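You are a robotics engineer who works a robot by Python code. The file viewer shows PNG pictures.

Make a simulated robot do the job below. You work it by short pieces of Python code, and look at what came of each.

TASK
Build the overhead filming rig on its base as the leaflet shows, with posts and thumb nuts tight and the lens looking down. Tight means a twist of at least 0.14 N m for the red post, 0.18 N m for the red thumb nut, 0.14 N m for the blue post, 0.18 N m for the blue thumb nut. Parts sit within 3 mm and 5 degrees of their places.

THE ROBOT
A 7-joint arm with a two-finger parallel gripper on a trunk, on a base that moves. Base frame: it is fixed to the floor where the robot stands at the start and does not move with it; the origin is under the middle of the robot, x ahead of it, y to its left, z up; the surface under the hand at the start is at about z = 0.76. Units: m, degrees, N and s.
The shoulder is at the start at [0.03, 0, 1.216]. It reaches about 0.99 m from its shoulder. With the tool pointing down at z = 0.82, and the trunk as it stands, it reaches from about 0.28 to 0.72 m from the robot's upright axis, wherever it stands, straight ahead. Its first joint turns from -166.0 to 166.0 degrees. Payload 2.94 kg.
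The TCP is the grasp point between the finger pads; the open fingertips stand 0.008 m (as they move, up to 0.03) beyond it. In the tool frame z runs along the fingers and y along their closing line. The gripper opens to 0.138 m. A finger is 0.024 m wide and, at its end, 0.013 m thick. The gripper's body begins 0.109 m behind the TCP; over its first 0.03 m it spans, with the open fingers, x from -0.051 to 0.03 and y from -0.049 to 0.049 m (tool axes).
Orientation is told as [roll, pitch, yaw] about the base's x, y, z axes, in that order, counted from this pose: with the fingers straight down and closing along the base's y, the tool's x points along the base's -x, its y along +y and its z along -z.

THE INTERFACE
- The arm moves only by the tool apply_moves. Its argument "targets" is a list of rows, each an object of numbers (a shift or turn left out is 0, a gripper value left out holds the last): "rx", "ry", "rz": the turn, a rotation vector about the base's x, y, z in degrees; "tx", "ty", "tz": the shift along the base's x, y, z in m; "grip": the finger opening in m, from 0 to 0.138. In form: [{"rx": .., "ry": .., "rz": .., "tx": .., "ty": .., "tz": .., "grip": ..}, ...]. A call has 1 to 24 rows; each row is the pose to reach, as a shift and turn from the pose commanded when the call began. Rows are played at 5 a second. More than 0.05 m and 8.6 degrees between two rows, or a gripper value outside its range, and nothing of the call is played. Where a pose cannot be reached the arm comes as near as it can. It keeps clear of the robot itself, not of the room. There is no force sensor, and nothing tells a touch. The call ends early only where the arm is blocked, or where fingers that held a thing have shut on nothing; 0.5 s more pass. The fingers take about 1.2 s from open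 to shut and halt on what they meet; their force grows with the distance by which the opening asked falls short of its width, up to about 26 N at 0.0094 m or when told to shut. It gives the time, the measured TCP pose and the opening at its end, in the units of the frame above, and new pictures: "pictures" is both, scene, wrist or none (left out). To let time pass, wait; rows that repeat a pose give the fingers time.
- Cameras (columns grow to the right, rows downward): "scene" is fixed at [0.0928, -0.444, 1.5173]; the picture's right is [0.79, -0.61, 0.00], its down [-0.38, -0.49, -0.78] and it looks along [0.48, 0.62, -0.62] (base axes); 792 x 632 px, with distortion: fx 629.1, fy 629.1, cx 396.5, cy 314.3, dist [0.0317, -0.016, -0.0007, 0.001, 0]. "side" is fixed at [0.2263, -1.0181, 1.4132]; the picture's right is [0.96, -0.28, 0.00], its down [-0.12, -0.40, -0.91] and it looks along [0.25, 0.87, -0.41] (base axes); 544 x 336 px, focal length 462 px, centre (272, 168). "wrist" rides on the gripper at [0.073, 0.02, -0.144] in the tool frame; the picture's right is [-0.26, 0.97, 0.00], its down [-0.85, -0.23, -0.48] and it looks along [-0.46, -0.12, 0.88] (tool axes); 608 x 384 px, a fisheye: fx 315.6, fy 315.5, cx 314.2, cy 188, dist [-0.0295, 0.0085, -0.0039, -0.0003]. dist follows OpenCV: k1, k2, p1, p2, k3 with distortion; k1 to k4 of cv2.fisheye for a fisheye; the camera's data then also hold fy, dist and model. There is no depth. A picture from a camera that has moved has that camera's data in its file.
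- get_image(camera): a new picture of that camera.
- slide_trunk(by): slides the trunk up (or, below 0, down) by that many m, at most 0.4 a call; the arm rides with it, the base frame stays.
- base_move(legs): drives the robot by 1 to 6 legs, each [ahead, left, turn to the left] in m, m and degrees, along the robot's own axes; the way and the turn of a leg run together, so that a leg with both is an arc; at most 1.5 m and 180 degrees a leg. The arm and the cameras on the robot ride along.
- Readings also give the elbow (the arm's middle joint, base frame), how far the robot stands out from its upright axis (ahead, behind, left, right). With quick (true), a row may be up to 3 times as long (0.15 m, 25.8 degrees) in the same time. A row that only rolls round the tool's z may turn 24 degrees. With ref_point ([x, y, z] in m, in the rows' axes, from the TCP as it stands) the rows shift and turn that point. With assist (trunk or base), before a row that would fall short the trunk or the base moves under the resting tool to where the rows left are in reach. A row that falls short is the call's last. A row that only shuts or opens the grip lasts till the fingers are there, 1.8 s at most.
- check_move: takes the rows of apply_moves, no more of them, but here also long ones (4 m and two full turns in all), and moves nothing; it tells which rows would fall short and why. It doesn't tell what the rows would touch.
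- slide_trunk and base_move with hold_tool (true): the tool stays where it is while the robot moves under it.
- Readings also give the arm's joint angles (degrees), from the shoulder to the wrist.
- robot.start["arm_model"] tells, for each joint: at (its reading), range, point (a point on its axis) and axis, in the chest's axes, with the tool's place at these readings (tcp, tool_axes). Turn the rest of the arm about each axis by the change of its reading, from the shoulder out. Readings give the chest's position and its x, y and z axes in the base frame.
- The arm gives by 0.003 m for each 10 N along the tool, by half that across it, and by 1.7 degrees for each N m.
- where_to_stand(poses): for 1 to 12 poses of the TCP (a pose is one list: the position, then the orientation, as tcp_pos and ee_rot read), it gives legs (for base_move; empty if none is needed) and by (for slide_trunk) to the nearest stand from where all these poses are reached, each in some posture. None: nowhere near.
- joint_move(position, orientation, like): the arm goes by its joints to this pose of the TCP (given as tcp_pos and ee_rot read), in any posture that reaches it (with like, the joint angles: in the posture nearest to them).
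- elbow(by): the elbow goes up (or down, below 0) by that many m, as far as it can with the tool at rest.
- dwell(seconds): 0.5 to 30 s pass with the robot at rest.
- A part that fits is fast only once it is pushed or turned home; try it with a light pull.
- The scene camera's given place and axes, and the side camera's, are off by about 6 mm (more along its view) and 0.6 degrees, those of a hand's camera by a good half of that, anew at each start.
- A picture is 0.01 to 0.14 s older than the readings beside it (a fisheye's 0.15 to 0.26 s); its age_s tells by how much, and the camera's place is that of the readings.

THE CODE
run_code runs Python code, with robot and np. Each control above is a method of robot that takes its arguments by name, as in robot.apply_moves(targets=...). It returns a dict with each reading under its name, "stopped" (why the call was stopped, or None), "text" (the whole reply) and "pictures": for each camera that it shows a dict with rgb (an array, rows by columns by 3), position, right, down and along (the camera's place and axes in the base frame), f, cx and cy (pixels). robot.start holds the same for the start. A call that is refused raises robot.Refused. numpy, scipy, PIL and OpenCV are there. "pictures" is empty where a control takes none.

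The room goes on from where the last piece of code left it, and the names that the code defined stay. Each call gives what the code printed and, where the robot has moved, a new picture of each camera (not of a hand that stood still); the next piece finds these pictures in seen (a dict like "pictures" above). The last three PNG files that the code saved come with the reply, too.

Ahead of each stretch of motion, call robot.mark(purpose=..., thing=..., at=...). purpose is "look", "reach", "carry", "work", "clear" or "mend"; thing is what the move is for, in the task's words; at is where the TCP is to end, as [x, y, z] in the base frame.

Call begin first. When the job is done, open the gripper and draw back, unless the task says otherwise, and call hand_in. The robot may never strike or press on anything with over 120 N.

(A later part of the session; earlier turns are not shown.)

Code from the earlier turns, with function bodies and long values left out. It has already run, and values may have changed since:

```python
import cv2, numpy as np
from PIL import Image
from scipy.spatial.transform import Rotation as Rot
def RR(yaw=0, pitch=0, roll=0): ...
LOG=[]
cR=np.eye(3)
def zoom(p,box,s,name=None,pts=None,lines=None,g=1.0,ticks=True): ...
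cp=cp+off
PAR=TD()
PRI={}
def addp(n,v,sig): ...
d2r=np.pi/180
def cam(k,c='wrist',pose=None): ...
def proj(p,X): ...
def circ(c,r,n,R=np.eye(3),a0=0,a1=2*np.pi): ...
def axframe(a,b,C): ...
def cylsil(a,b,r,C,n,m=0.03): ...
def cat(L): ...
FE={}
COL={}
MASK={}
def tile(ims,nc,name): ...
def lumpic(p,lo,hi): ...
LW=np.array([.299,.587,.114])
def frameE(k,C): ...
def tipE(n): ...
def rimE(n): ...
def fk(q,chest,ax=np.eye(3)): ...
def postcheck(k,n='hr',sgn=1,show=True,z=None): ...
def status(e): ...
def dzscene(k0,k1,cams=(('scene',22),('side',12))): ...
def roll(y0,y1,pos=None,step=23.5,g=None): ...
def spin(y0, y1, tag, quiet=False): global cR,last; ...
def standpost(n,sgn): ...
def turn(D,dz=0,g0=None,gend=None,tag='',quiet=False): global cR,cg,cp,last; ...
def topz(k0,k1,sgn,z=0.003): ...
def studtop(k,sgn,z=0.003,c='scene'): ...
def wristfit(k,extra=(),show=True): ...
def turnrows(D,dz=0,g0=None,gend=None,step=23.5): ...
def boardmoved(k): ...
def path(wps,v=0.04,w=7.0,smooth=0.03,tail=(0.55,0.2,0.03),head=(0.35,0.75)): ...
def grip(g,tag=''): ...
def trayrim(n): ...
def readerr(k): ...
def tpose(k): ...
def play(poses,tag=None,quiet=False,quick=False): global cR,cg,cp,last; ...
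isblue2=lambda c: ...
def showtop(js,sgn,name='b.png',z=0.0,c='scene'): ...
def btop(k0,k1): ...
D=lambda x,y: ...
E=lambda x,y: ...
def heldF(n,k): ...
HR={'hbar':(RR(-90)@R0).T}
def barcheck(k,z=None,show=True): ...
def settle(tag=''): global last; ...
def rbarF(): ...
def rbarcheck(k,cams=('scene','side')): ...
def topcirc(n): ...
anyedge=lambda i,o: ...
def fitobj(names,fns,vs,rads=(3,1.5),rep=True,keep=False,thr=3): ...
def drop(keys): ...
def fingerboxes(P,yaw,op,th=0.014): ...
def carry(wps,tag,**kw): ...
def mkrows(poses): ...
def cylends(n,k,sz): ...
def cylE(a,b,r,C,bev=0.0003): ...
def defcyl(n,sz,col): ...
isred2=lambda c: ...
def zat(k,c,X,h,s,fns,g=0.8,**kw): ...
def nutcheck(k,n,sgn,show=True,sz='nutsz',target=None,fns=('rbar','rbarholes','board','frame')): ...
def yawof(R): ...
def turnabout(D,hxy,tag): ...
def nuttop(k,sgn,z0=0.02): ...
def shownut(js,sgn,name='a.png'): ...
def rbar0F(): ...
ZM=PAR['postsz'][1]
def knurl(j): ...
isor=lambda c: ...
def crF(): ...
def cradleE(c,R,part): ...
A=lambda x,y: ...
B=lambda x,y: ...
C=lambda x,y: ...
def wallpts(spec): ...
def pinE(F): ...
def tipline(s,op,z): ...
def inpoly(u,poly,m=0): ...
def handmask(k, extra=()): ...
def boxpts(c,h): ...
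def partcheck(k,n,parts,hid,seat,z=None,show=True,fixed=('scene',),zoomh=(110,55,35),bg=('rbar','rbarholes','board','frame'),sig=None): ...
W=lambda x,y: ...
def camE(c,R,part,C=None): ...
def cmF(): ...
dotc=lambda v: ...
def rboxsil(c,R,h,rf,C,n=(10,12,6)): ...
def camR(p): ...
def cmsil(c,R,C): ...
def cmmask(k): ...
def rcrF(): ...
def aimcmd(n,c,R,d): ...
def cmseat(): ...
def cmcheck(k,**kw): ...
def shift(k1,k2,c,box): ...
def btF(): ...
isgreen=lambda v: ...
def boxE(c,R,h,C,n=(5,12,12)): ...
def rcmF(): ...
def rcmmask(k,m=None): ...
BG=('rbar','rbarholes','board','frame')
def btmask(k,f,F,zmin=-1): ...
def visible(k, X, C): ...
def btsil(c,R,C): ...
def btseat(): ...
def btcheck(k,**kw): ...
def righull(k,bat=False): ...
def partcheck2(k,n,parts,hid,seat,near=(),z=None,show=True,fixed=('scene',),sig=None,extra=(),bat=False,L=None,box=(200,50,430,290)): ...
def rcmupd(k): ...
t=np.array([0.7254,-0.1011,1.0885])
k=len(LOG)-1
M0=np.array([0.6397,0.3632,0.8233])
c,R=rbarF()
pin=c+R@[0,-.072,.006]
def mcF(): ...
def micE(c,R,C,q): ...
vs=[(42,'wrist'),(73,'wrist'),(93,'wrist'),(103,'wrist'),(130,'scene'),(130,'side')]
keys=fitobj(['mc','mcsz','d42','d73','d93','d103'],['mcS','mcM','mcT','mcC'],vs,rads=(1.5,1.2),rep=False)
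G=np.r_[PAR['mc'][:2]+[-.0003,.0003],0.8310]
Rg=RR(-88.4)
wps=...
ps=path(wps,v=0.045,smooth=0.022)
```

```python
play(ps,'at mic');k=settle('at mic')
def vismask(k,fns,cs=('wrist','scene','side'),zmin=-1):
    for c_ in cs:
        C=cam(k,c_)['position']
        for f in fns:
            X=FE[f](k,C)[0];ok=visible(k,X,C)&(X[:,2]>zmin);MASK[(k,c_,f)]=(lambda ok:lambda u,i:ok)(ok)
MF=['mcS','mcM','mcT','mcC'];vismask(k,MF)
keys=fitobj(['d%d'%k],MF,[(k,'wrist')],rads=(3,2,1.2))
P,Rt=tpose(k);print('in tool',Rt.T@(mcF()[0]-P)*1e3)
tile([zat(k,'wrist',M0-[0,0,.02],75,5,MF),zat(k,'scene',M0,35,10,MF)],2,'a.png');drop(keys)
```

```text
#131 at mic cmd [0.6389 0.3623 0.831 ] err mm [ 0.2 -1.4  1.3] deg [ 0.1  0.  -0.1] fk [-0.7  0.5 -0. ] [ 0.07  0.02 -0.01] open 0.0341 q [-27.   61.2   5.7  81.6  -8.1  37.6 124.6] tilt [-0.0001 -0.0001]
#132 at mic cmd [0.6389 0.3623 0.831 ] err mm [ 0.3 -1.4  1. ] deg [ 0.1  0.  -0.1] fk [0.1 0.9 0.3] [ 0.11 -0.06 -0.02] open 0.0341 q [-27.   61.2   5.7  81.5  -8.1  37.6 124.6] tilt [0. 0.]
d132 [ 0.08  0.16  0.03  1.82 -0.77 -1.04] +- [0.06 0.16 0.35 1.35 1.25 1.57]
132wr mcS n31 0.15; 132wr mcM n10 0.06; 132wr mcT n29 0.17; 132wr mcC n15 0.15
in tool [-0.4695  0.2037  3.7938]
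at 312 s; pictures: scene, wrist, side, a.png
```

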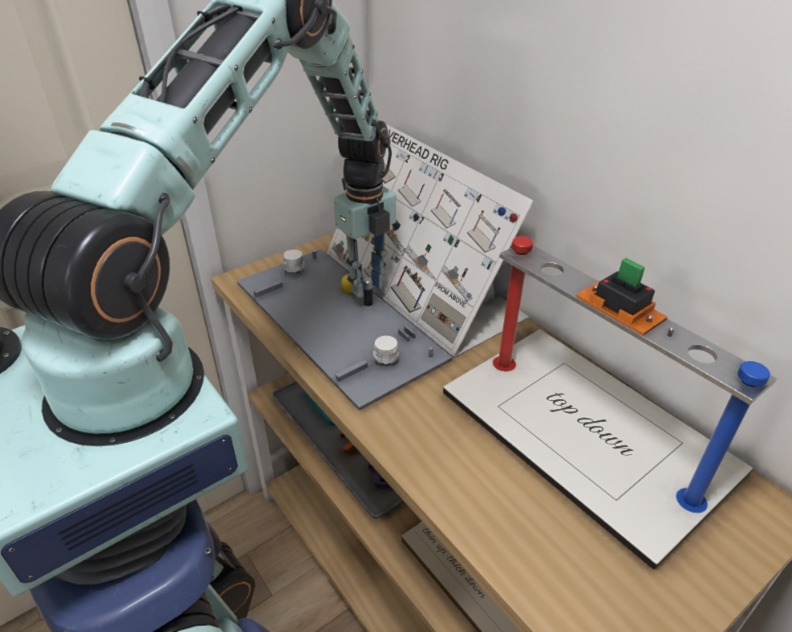

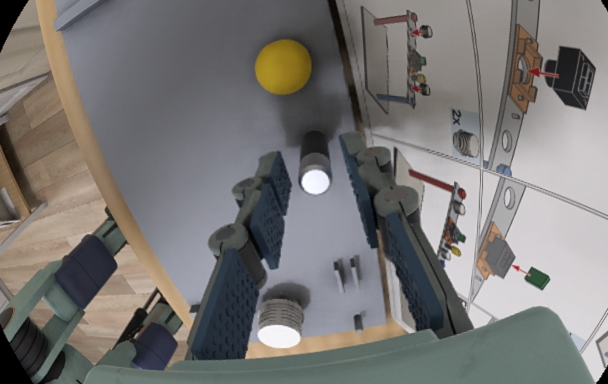

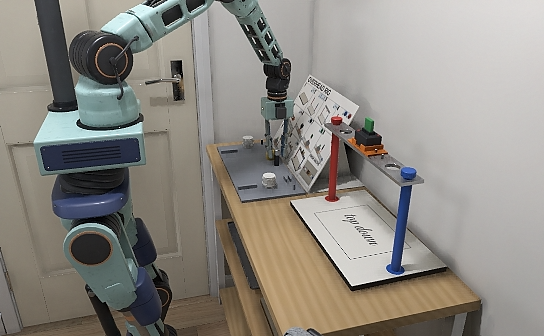

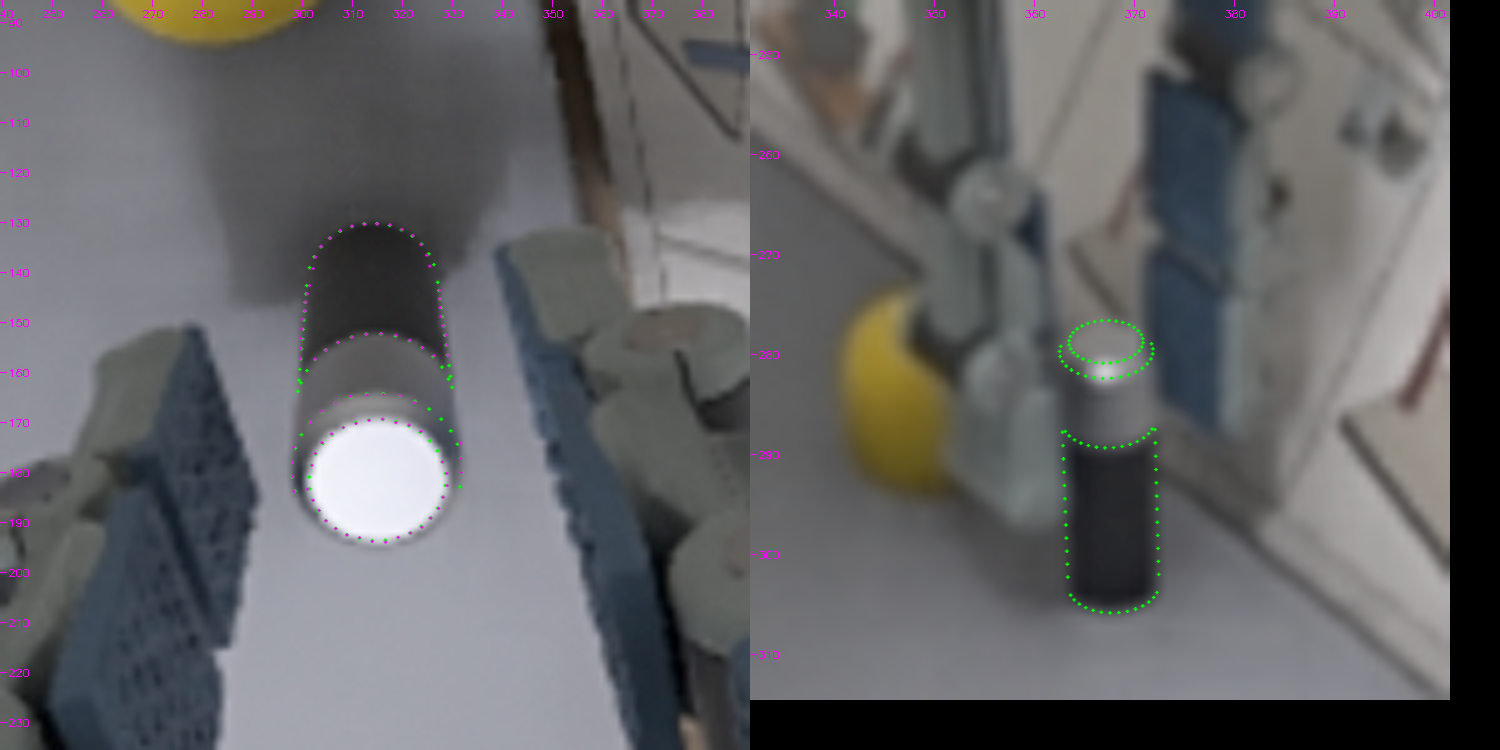

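```python
e=grip(0.0,'mic gripped');k=len(LOG)-1
P,Rt=tpose(132);c,R=mcF();HR['hmc']=HR['hbar']
addp('hmc',np.r_[Rt.T@(c-P),0,0,0],[.001,.001,.0003,.02,.02,1e-5])
HM=['h'+f for f in MF]
for q in 'SMTC': FE['hmc'+q]=(lambda q:lambda k,C:micE(*heldF('hmc',k),C,q))(q);COL['hmc'+q]=COL['mc'+q]
PAR['d%d'%k]=PAR['d132'].copy();PRI['d%d'%k]=PRI['d132']
vismask(k,HM)
keys=fitobj(['hmc'],HM,[(k,'wrist')],rads=(3,2,1.2))
tile([zat(k,'wrist',M0-[0,0,.02],75,5,HM),zat(k,'scene',M0,35,10,HM)],2,'a.png');drop(keys)
Image.fromarray(np.rot90(zoom(cam(132),(340,0,608,330),4.5,ticks=False))).save('b.png')
```

```text
#133 mic gripped cmd [0.6389 0.3623 0.831 ] err mm [ 0.3 -1.5  0.9] deg [ 0.1  0.  -0.1] fk [-0.7  0.5 -0.1] [ 0.06  0.03 -0.01] open 0.018 q [-27.   61.2   5.7  81.6  -8.1  37.6 124.6] tilt [0. 0.]
hmc [-0.49  0.1   3.75 -0.93 -0.96  0.  ] +- [0.15 0.11 0.28 3.11 2.74 0.01]
133wr hmcS n22 0.07; 133wr hmcM n9 0.07; 133wr hmcT n15 0.19; 133wr hmcC n6 0.20
at 313 s; pictures: scene, wrist, side, a.png, b.png
```

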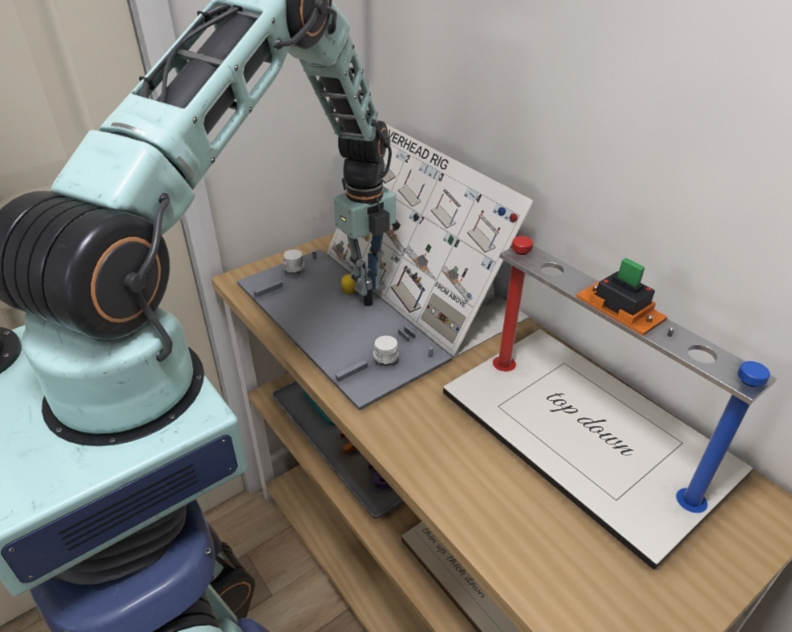

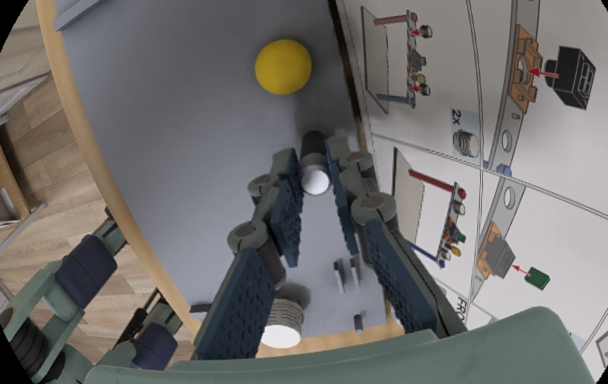

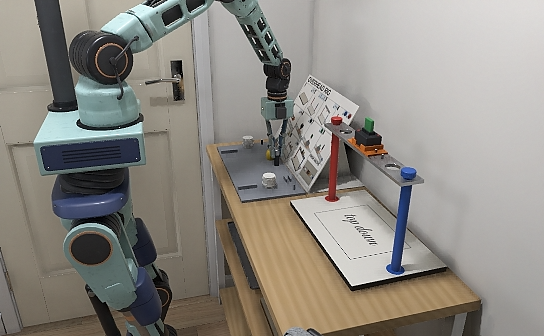

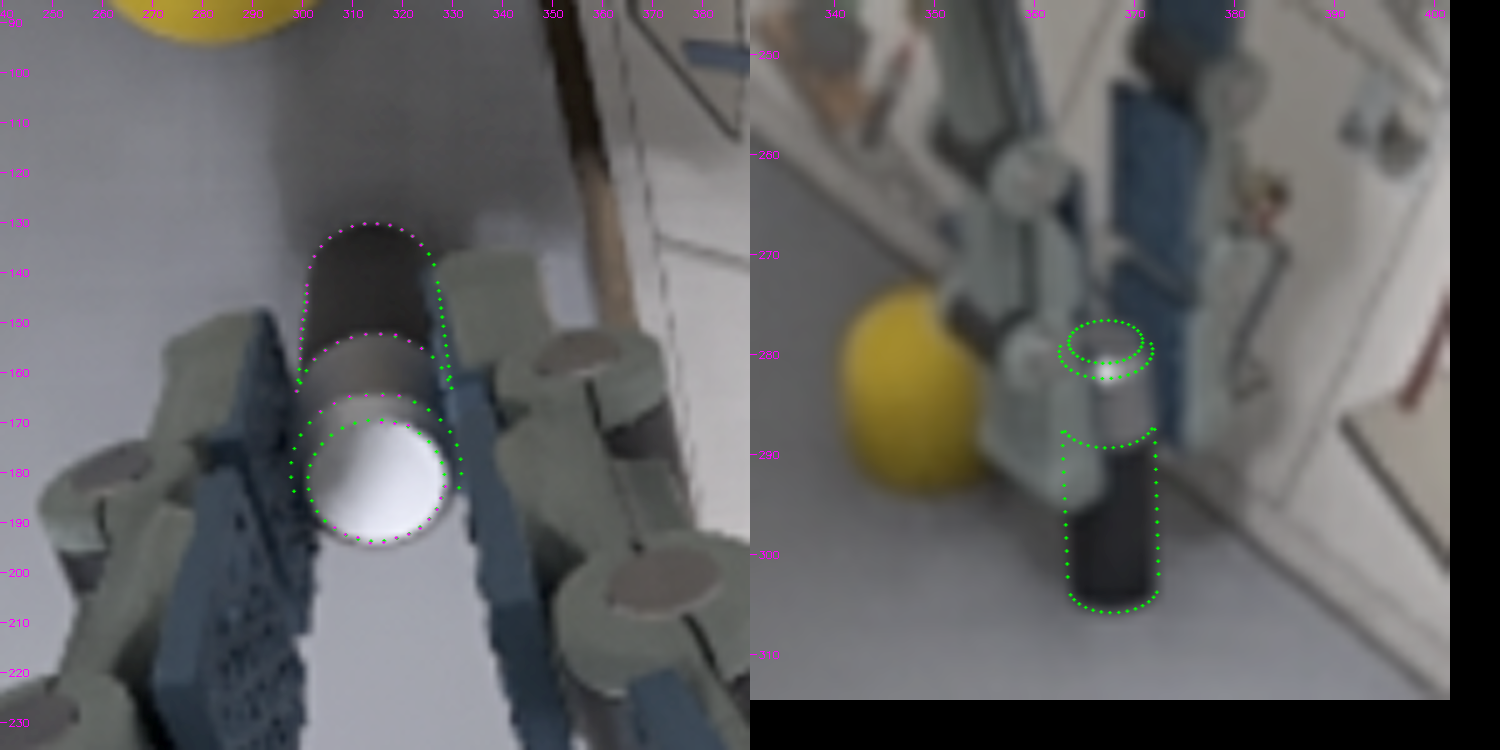

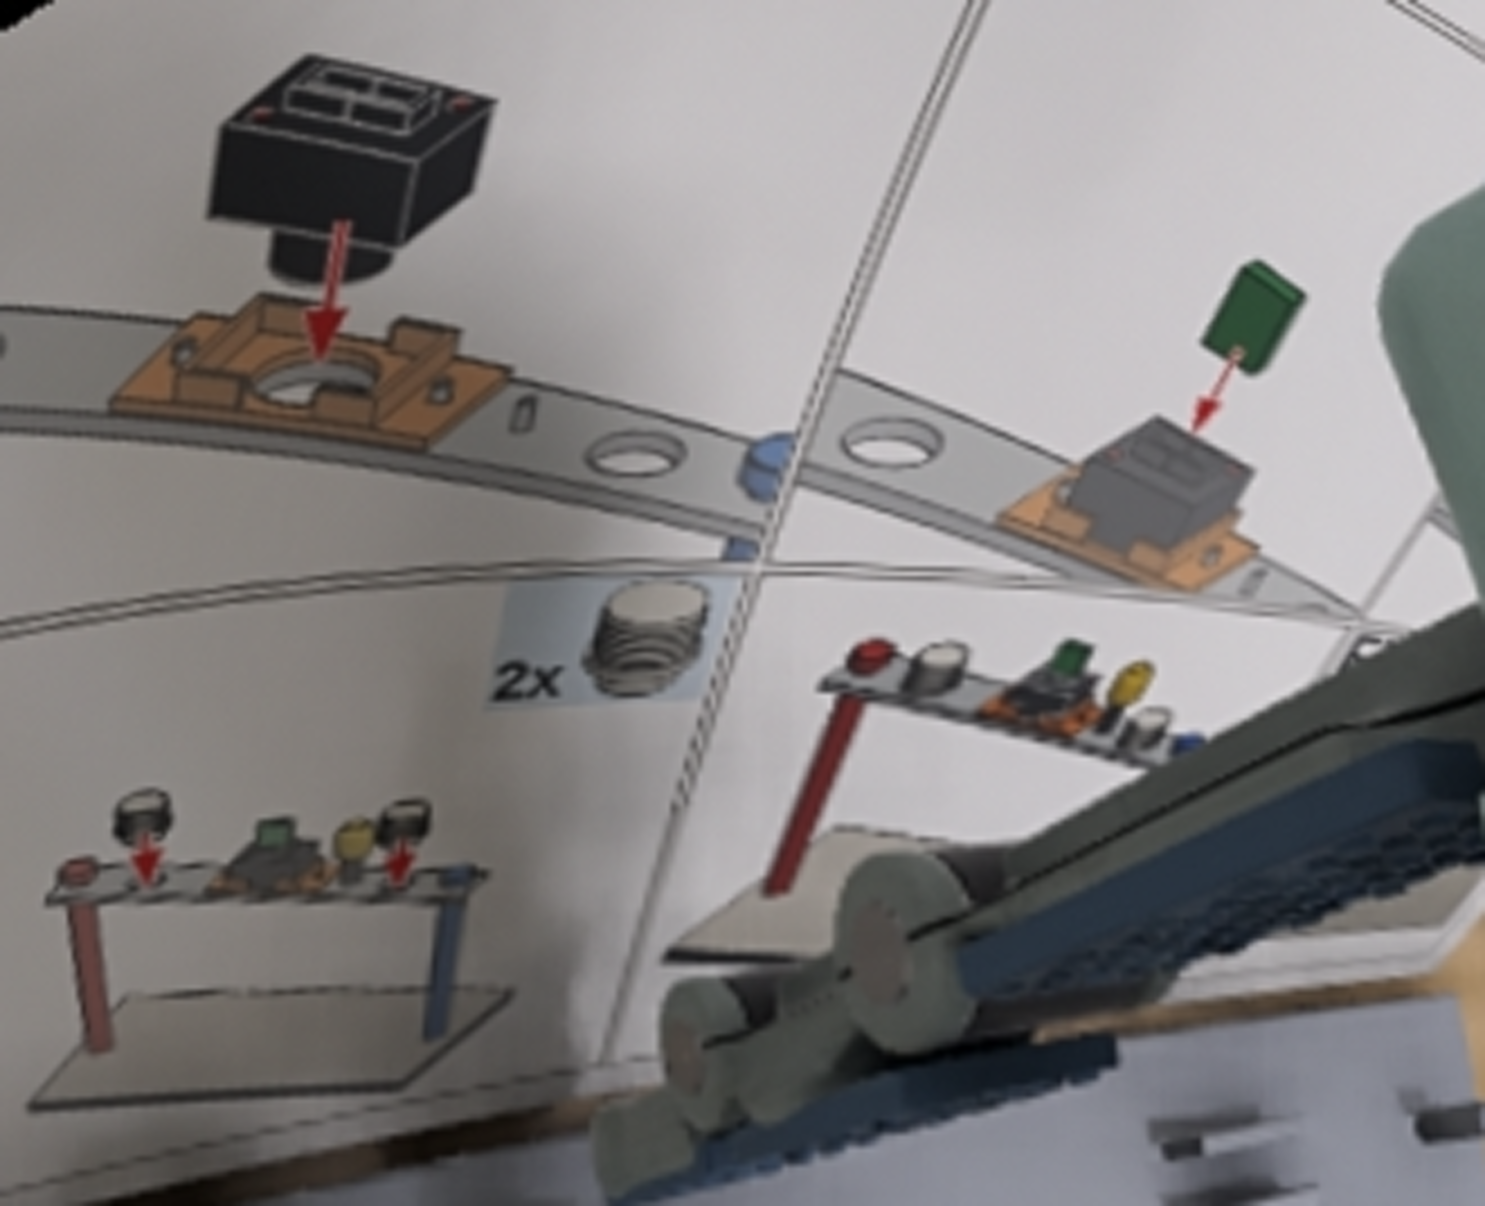

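```python
addp('rcm',PAR['rcm'].copy()*[1,1,1,0,0,1],[.002,.002,.0003,.002,.002,.02]);addp('rcr',PAR['rcr'].copy(),[.001,.001,.0001,.002,.002,.01])
P,Rt=tpose(130);c,R=rcmF();bh=[(c+np.array(boxpts([0,0,.017],[.008,.018,.017]))@R.T-P)@Rt]
rcmmask(130,handmask(130,bh));rcmmask(132);m=handmask(130,righull(130,True));addp('d130',readerr(130),[.0007]*3+[.15*d2r]*3)
for f in BG: MASK[(130,'wrist',f)]=m
MASK[(130,'wrist','rcrP')]=handmask(130,righull(130,True)[::2])
keys=fitobj(['rcm','rcr','d130'],BG+('rcmD','rcmR','rcrP'),[(130,'wrist'),(132,'scene')],rads=(2,1.5,1.2),rep=False);drop(keys)
print('camera - bar centre',((rcmF()[0]-rbarF()[0])*1e3).round(2),yawof(rcmF()[1])-yawof(rbarF()[1]),PAR['pinsz'])
def mcseat():
    c,R=rbarF();return c+R@[0,-PAR['pinsz'][3],0]+[0,0,.058],RR(yawof(R))
d0=np.array([.0004,-.0006,-.0002,.001,-.003,.001])
cs,Rs=mcseat();T,RT=aimcmd('hmc',cs+[0,0,.0155],Rs,d0);print(T,Rot.from_matrix(RT).as_euler('xyz',degrees=True))
robot.mark(purpose='carry',thing='microphone',at=(T-[0,0,.0155]).tolist())
wps=[(cp+[0,0,0.045],cR,None,0.025),([0.625,0.26,1.0],cR),([0.625,0.06,1.115],RT),([0.665,-0.14,1.125],RT),(T+[0,0,0.04],RT),(T,RT,None,0.02)]
ps=path(wps,v=0.048,smooth=.025);print(len(ps));print(np.array([p[0] for p in ps]).round(3)[[0,1,2,8,10,12,13,14,15,16,17,18]])
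```

```text
rcm [-0.3  -0.74  0.03  0.2   0.27  4.5 ] +- [0.1  0.12 0.13 1.89 1.95 3.16]
rcr [-1.08  0.    0.06  2.82 -0.91  3.31] +- [0.14 0.14 0.09 1.83 1.95 2.87]
d130 [ 0.18 -1.02 -0.88 -2.33 -0.57  1.51] +- [0.08 0.18 0.21 1.31 0.4  0.58]
camera - bar centre [-1.03 -0.93 37.33] 0.28930151571216767 [0.0029 0.012  0.0421 0.0721]
[ 0.7278 -0.1718  1.0819] [ -0.2267   0.0023 -88.4532]
21
[[ 0.639  0.362  0.84 ]
 [ 0.639  0.362  0.858]
 [ 0.637  0.351  0.887]
 [ 0.625  0.141  1.068]
 [ 0.627  0.058  1.111]
 [ 0.644 -0.034  1.12 ]
 [ 0.653 -0.081  1.122]
 [ 0.666 -0.125  1.124]
 [ 0.696 -0.155  1.123]
 [ 0.723 -0.169  1.115]
 [ 0.728 -0.172  1.097]
 [ 0.728 -0.172  1.086]]
at 313 s; pictures: none, as the robot has not moved
```

```python
play(ps,'mic over pin');k=settle('mic hover')
def nearmask(k,hid):
    P,Rt=tpose(k);rh=righull(k,True);m=handmask(k,list(hid)+[rh[2]]);rcmmask(k,m);MASK[(k,'wrist','rcmD')]=m;MASK[(k,'wrist','rcrP')]=handmask(k,list(hid)+rh[::2])
def mccheck(k,**kw):
    vismask(k,HM);h=PAR['hmc'];hid=[boxpts(h[:3]+[0,0,.029],[.009,.009,.029])];nearmask(k,hid)
    for c_ in('scene','side'):
        for f in('hmcT','hmcC'): MASK[(k,c_,f)]=lambda u,i:i<0
    return partcheck2(k,'hmc',HM,hid,mcseat(),near=('rcmD','rcmR','rcrP'),bat=True,L=.058,**kw)
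o,rv=mccheck(k,z=.0007,sig=[.0003,.0002,.0003,.01,.01,1e-5],box=(190,0,430,290))
```

```text
#134 mic over pin cmd [ 0.7278 -0.1718  1.0819] err mm [ 1.4 -0.3  0.2] deg [-0.2  -0.13  0.05] fk [ 0.4  0.3 -0.4] [-0.06 -0.1   0.03] open 0.018 q [23.1 47.2  1.  61.8 -0.9 71.1 66.3] tilt [0.0001 0.    ]
#135 mic hover cmd [ 0.7278 -0.1718  1.0819] err mm [ 1.5 -0.1  0.5] deg [-0.2  -0.23  0.05] fk [0.8 1.1 0.2] [ 0.   -0.13  0.1 ] open 0.018 q [23.1 47.2  1.1 61.7 -0.9 71.2 66.3] tilt [0. 0.]
hmc [-0.5   0.11  3.6  -2.51 -2.13 -0.  ] +- [0.11 0.11 0.19 2.92 2.39 0.01]
d135 [ 0.65  0.04 -0.51 -1.15 -2.37  1.79] +- [0.07 0.07 0.17 0.91 0.38 0.85]
135wr hmcS n24 0.10; 135wr hmcM n9 0.15; 135wr hmcT n10 0.20; 135wr hmcC n6 0.16; 135sc hmcS n27 0.09; 135wr rbar n22 0.14; 135wr rbarholes n4 0.05; 135wr board n51 0.07; 135wr frame n23 0.12; 135wr rcmD n27 0.23; 135wr rcmR n25 0.23; 135wr rcrP n23 0.23
part - seat mm [ 0.26  0.62 15.34] deg [-0.19 -0.06  0.04]
  lower end - seat mm [ 0.32  0.43 15.34]
at 318 s; pictures: scene, wrist, side, b.png, a.png
```

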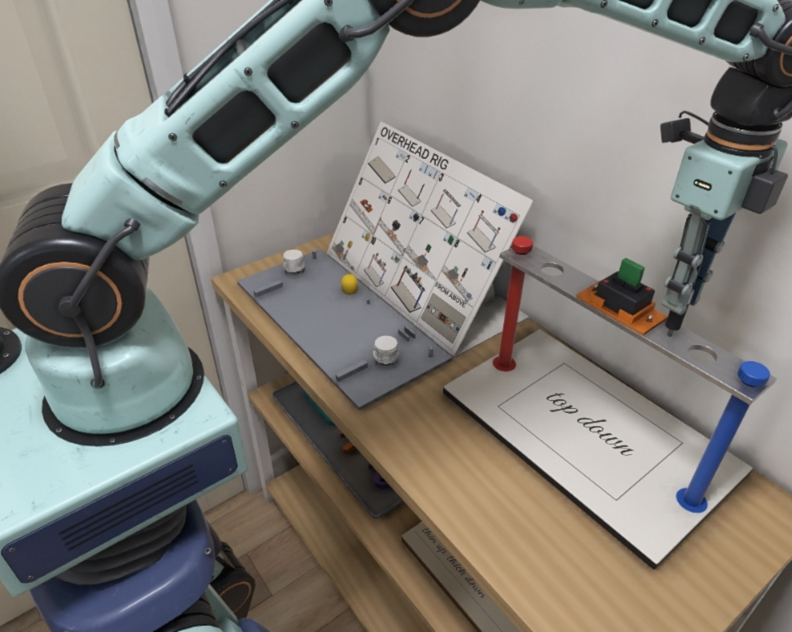

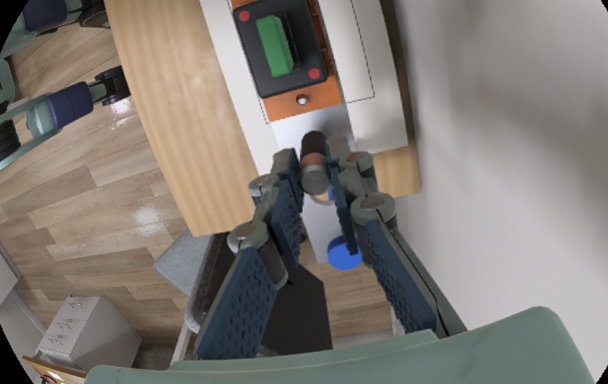

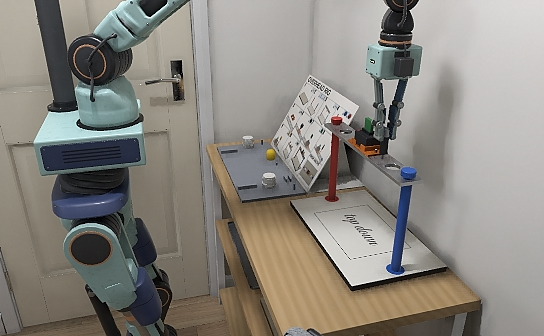

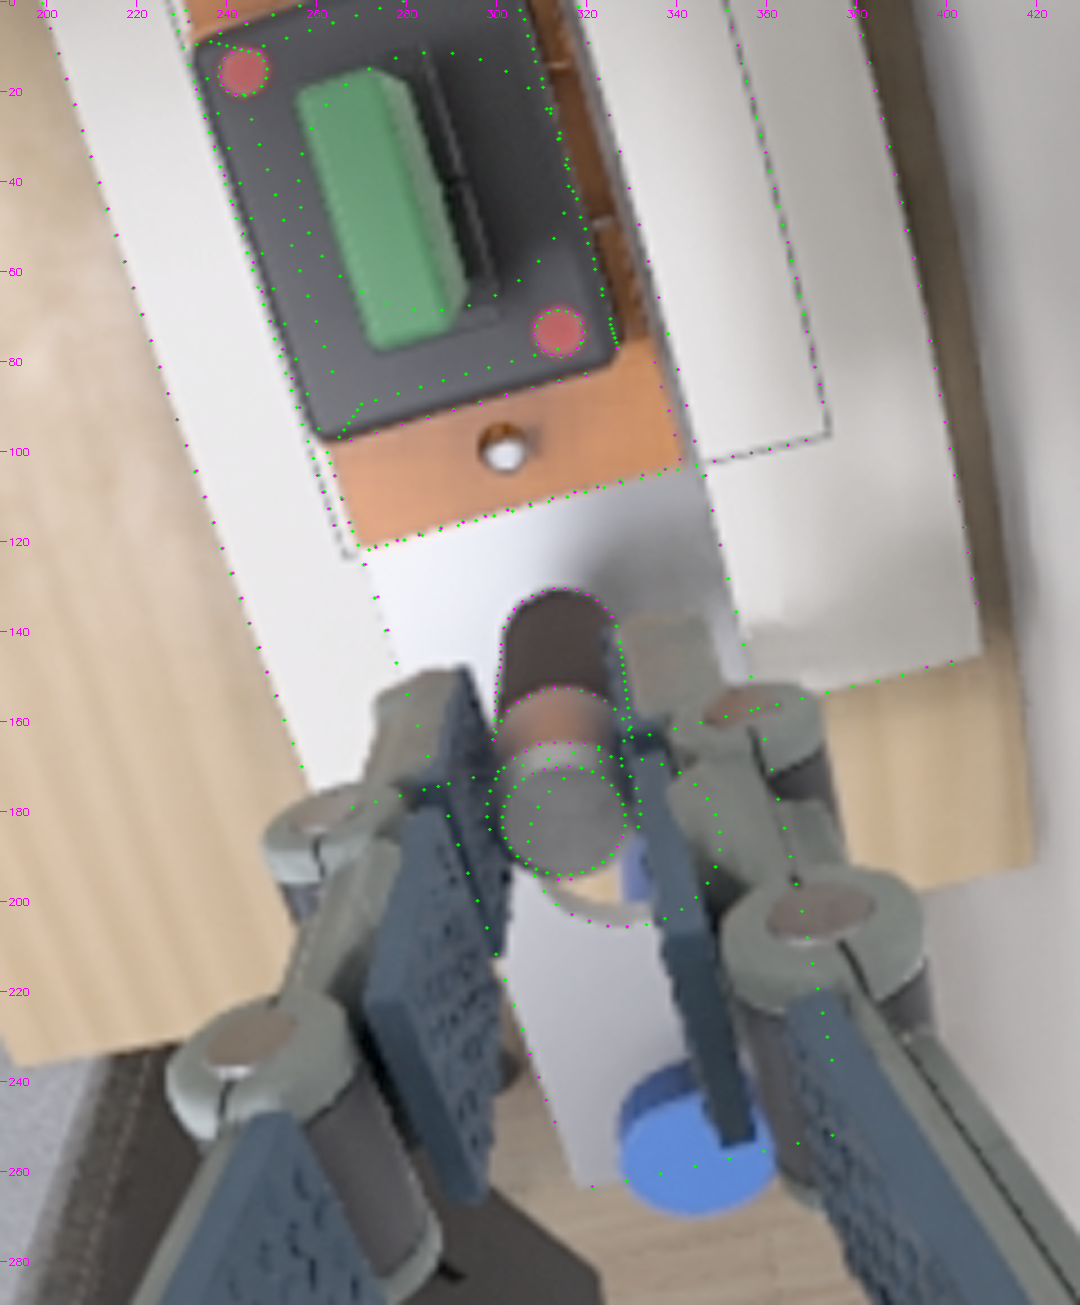

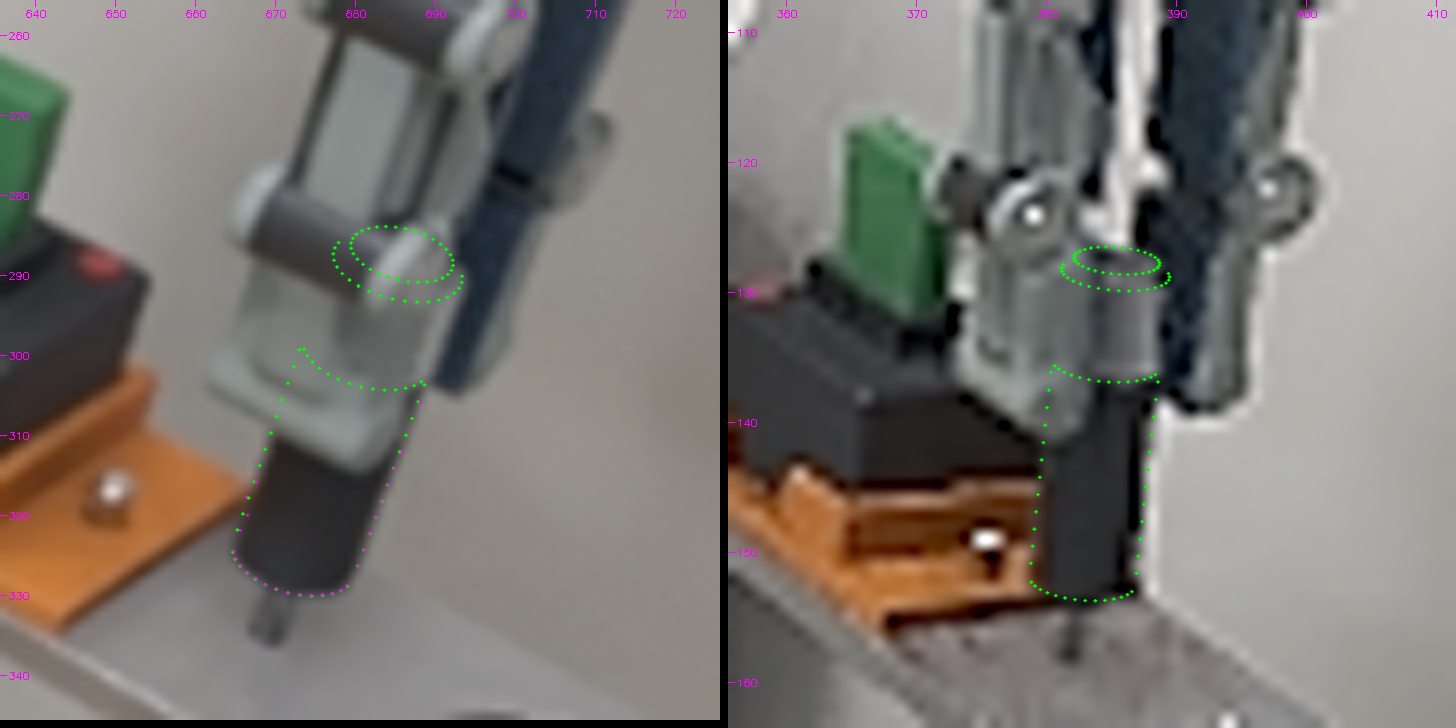

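```python
P1=cp+[-0.0003,-0.00045,0]
ps=path([(P1+[0,0,-0.002],cR),(P1+[0,0,-0.008],cR)],v=0.003,smooth=0)
play(ps,'mic entering');k=settle('mic entering')
o,rv=mccheck(k,z=.003,sig=[.0003,.0002,.001,.03,.03,1e-5],box=(190,0,430,290))
```

```text
#136 mic entering cmd [ 0.7275 -0.1723  1.0739] err mm [0.9 0.3 1.2] deg [-0.1  -0.23  0.05] fk [-0.  -0.1  0.1] [-0.05 -0.1   0.14] open 0.018 q [23.2 47.5  1.  62.5 -0.9 70.1 66.1] tilt [0.0001 0.    ]
#137 mic entering cmd [ 0.7275 -0.1723  1.0739] err mm [0.9 0.3 1.3] deg [-0.1  -0.23  0.05] fk [-0.  -0.1  0.1] [-0.05 -0.1   0.04] open 0.018 q [23.2 47.5  1.  62.5 -0.9 70.1 66.2] tilt [0.0001 0.    ]
hmc [-0.59  0.1   3.74 -2.84 -1.14 -0.  ] +- [0.13 0.11 0.25 3.12 2.55 0.01]
d137 [ 0.47 -0.06 -0.61 -0.09 -2.96  2.31] +- [0.07 0.07 0.18 0.91 0.38 0.82]
137wr hmcS n22 0.08; 137wr hmcM n10 0.14; 137wr hmcT n10 0.27; 137wr hmcC n7 0.21; 137sc hmcS n25 0.11; 137wr rbar n23 0.18; 137wr rbarholes n6 0.24; 137wr board n51 0.07; 137wr frame n20 0.11; 137wr rcmD n26 0.24; 137wr rcmR n23 0.13; 137wr rcrP n23 0.41
part - seat mm [-0.23 -0.01  7.1 ] deg [-0.07 -0.11  0.08]
  lower end - seat mm [-0.12 -0.08  7.1 ]
at 319 s; pictures: scene, wrist, side, b.png, a.png
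```

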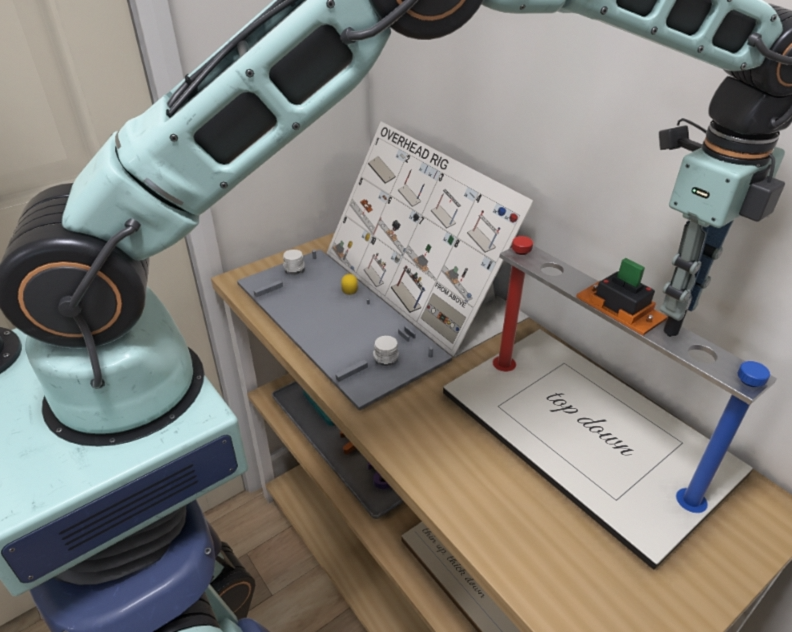

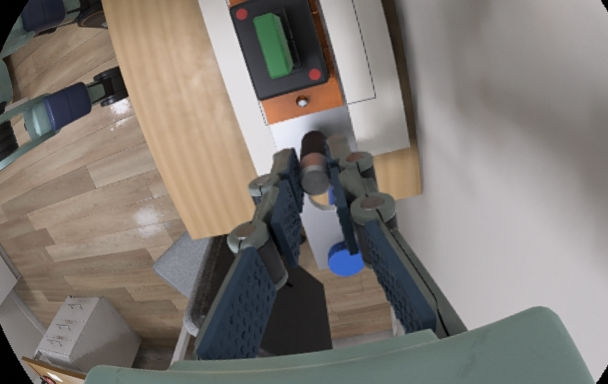

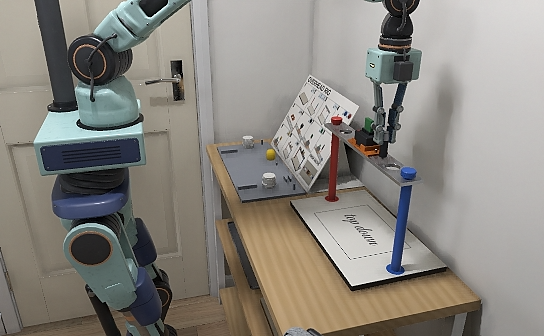

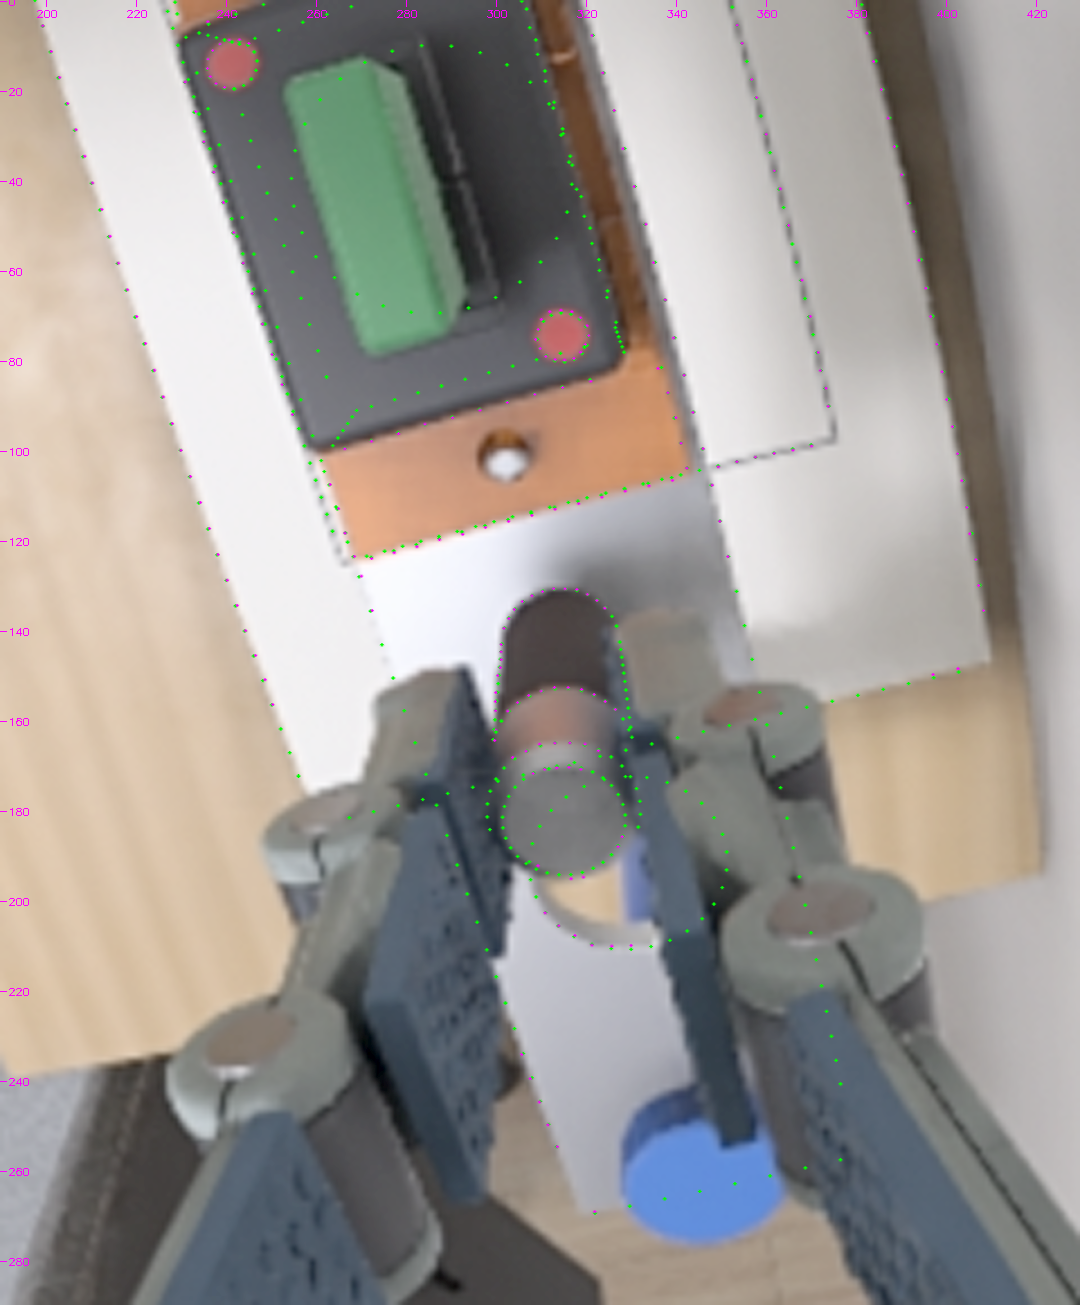

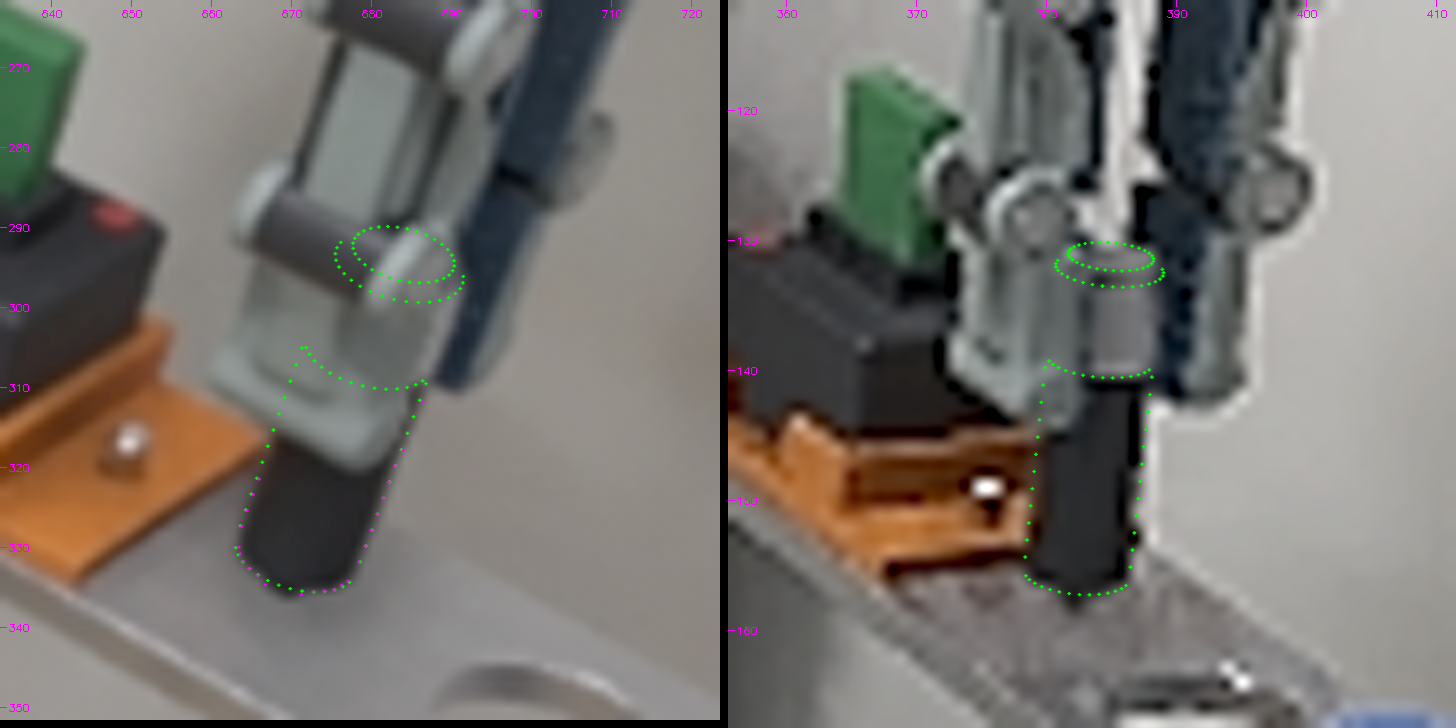

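```python
ZS=cp[2]-0.0071
play(path([(np.r_[cp[:2],ZS-0.001],cR)],v=0.0035,smooth=0),'mic down');k=settle('mic down')
o,rv=mccheck(k,z=.004,sig=[.0003,.0002,.001,.03,.03,1e-5],show=False)
```

```text
#138 mic down cmd [ 0.7275 -0.1723  1.0658] err mm [ 2.3 -0.1  1.2] deg [-0.1  -0.13 -0.05] fk [0.3 0.1 1.5] [-0.16 -0.18  0.08] open 0.018 q [23.1 47.8  0.9 63.1 -0.9 69.1 66.2] tilt [-0.0001  0.0001]
#139 mic down cmd [ 0.7275 -0.1723  1.0658] err mm [ 2.2 -0.1  1.2] deg [-0.1  -0.13 -0.05] fk [0.6 0.9 1.6] [-0.09 -0.21  0.15] open 0.018 q [23.1 47.8  1.  63.1 -0.9 69.1 66.2] tilt [-0.0002  0.0001]
hmc [-0.59  0.14  3.6  -2.1   1.48 -0.  ] +- [0.12 0.11 0.24 3.03 2.5  0.01]
d139 [ 0.58  0.12  1.04 -1.14 -4.32  2.04] +- [0.07 0.07 0.18 0.88 0.39 0.82]
139wr hmcS n23 0.07; 139wr hmcM n10 0.19; 139wr hmcT n12 0.46; 139wr hmcC n7 0.24; 139sc hmcS n26 0.08; 139wr rbar n21 0.20; 139wr rbarholes n8 0.07; 139wr board n51 0.10; 139wr frame n15 0.12; 139wr rcmD n24 0.26; 139wr rcmR n25 0.17; 139wr rcrP n21 0.39
part - seat mm [-0.07  0.17  0.79] deg [ 0.02 -0.14  0.06]
  lower end - seat mm [0.07 0.19 0.79]
at 321 s; pictures: scene, wrist, side
```

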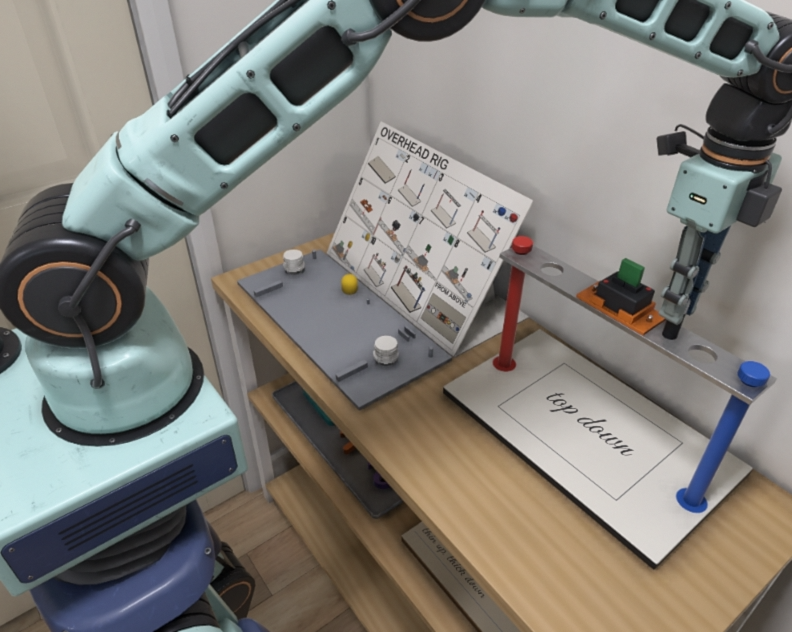

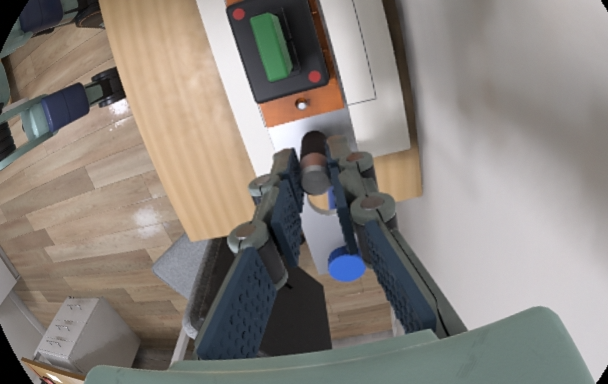

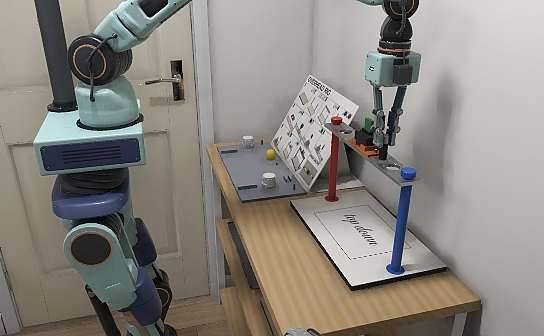

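```python
robot.mark(purpose='work',thing='microphone',at=[cp[0],cp[1],ZS])
play(path([(np.r_[cp[:2],ZS-0.0065],cR)],v=0.003,smooth=0),'mic pressed');k=settle('mic pressed')
o,rv=mccheck(k,z=.004,sig=[.0003,.0002,.002,.03,.03,1e-5],show=False);print(shift(139,k,'scene',(660,322,684,343)))
```

```text
#140 mic pressed cmd [ 0.7275 -0.1723  1.0603] err mm [ 2.2 -0.1  6.6] deg [-0.1  -0.23 -0.05] fk [1.2 0.2 7.8] [-0.13 -0.36  0.05] open 0.018 q [23.1 47.9  0.9 63.1 -0.8 68.9 66.2] tilt [-0.001   0.0005]
#141 mic pressed cmd [ 0.7275 -0.1723  1.0603] err mm [ 2.2 -0.1  6.6] deg [-0.2  -0.23 -0.05] fk [1.2 0.2 7.8] [-0.13 -0.37  0.05] open 0.018 q [23.1 47.9  0.9 63.1 -0.8 68.9 66.2] tilt [-0.0011  0.0005]
hmc [-0.6   0.2   3.65  0.72  1.9  -0.  ] +- [0.12 0.11 0.25 3.   2.51 0.01]
d141 [ 0.54  0.18  6.56 -2.41 -6.97  2.1 ] +- [0.07 0.07 0.18 0.87 0.37 0.82]
141wr hmcS n23 0.10; 141wr hmcM n10 0.19; 141wr hmcT n10 0.37; 141wr hmcC n7 0.08; 141sc hmcS n26 0.08; 141wr rbar n21 0.10; 141wr rbarholes n8 0.17; 141wr board n51 0.09; 141wr frame n20 0.13; 141wr rcmD n20 0.28; 141wr rcmR n24 0.13; 141wr rcrP n20 0.37
part - seat mm [-0.05  0.21  0.76] deg [-0.03 -0.13  0.06]
  lower end - seat mm [0.08 0.17 0.76]
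[0.01 0.01]
at 323 s; pictures: scene, wrist, side
```

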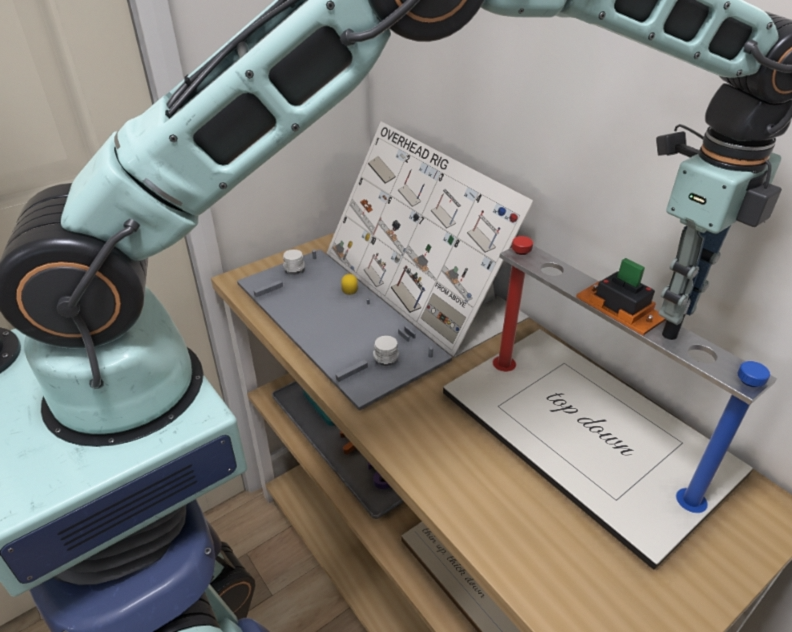

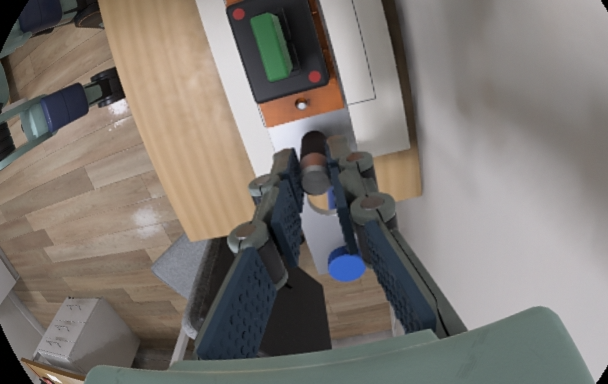

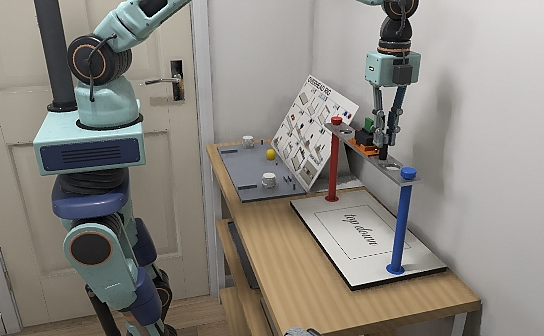

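```python
play(path([(np.r_[cp[:2],ZS+0.0025],cR)],v=0.004,smooth=0),'mic pulled');k=settle('mic pulled')
o,rv=mccheck(k,z=.004,sig=[.0003,.0002,.002,.03,.03,1e-5],show=False);print(shift(139,k,'scene',(660,322,684,343)))
c=mcseat()[0]-[0,0,.05]
tile([zat(j,'scene',c,22,10,[]) for j in(137,141,k)]+[zat(j,'side',c,14,16,[]) for j in(137,141,k)],3,'a.png')
```

```text
#142 mic pulled cmd [ 0.7275 -0.1723  1.0693] err mm [ 2.2 -0.2 -2.3] deg [ 0.   -0.13 -0.05] fk [-0.2  0.  -1.5] [-0.01 -0.3   0.01] open 0.018 q [23.2 47.6  0.9 63.3 -0.7 69.  66.1] tilt [ 0.0006 -0.0001]
#143 mic pulled cmd [ 0.7275 -0.1723  1.0693] err mm [ 2.3 -0.2 -2.3] deg [ 0.   -0.13 -0.05] fk [-0.   0.7 -1.9] [-0.06 -0.17  0.15] open 0.018 q [23.1 47.7  0.9 63.2 -0.8 69.1 66.1] tilt [ 0.0006 -0.0001]
hmc [-0.58  0.19  3.64  0.36  0.72 -0.  ] +- [0.12 0.1  0.25 2.87 2.48 0.01]
d143 [ 0.63  0.08 -2.39 -0.22 -4.09  2.24] +- [0.07 0.07 0.18 0.87 0.38 0.81]
143wr hmcS n23 0.09; 143wr hmcM n10 0.19; 143wr hmcT n12 0.42; 143wr hmcC n8 0.07; 143sc hmcS n26 0.09; 143wr rbar n22 0.17; 143wr rbarholes n8 0.15; 143wr board n51 0.10; 143wr frame n18 0.12; 143wr rcmD n25 0.22; 143wr rcmR n23 0.15; 143wr rcrP n20 0.41
part - seat mm [0.03 0.14 0.82] deg [0.02 0.01 0.07]
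  lower end - seat mm [0.02 0.17 0.82]
[ 0.03 -0.02]
at 325 s; pictures: scene, wrist, side, a.png
```

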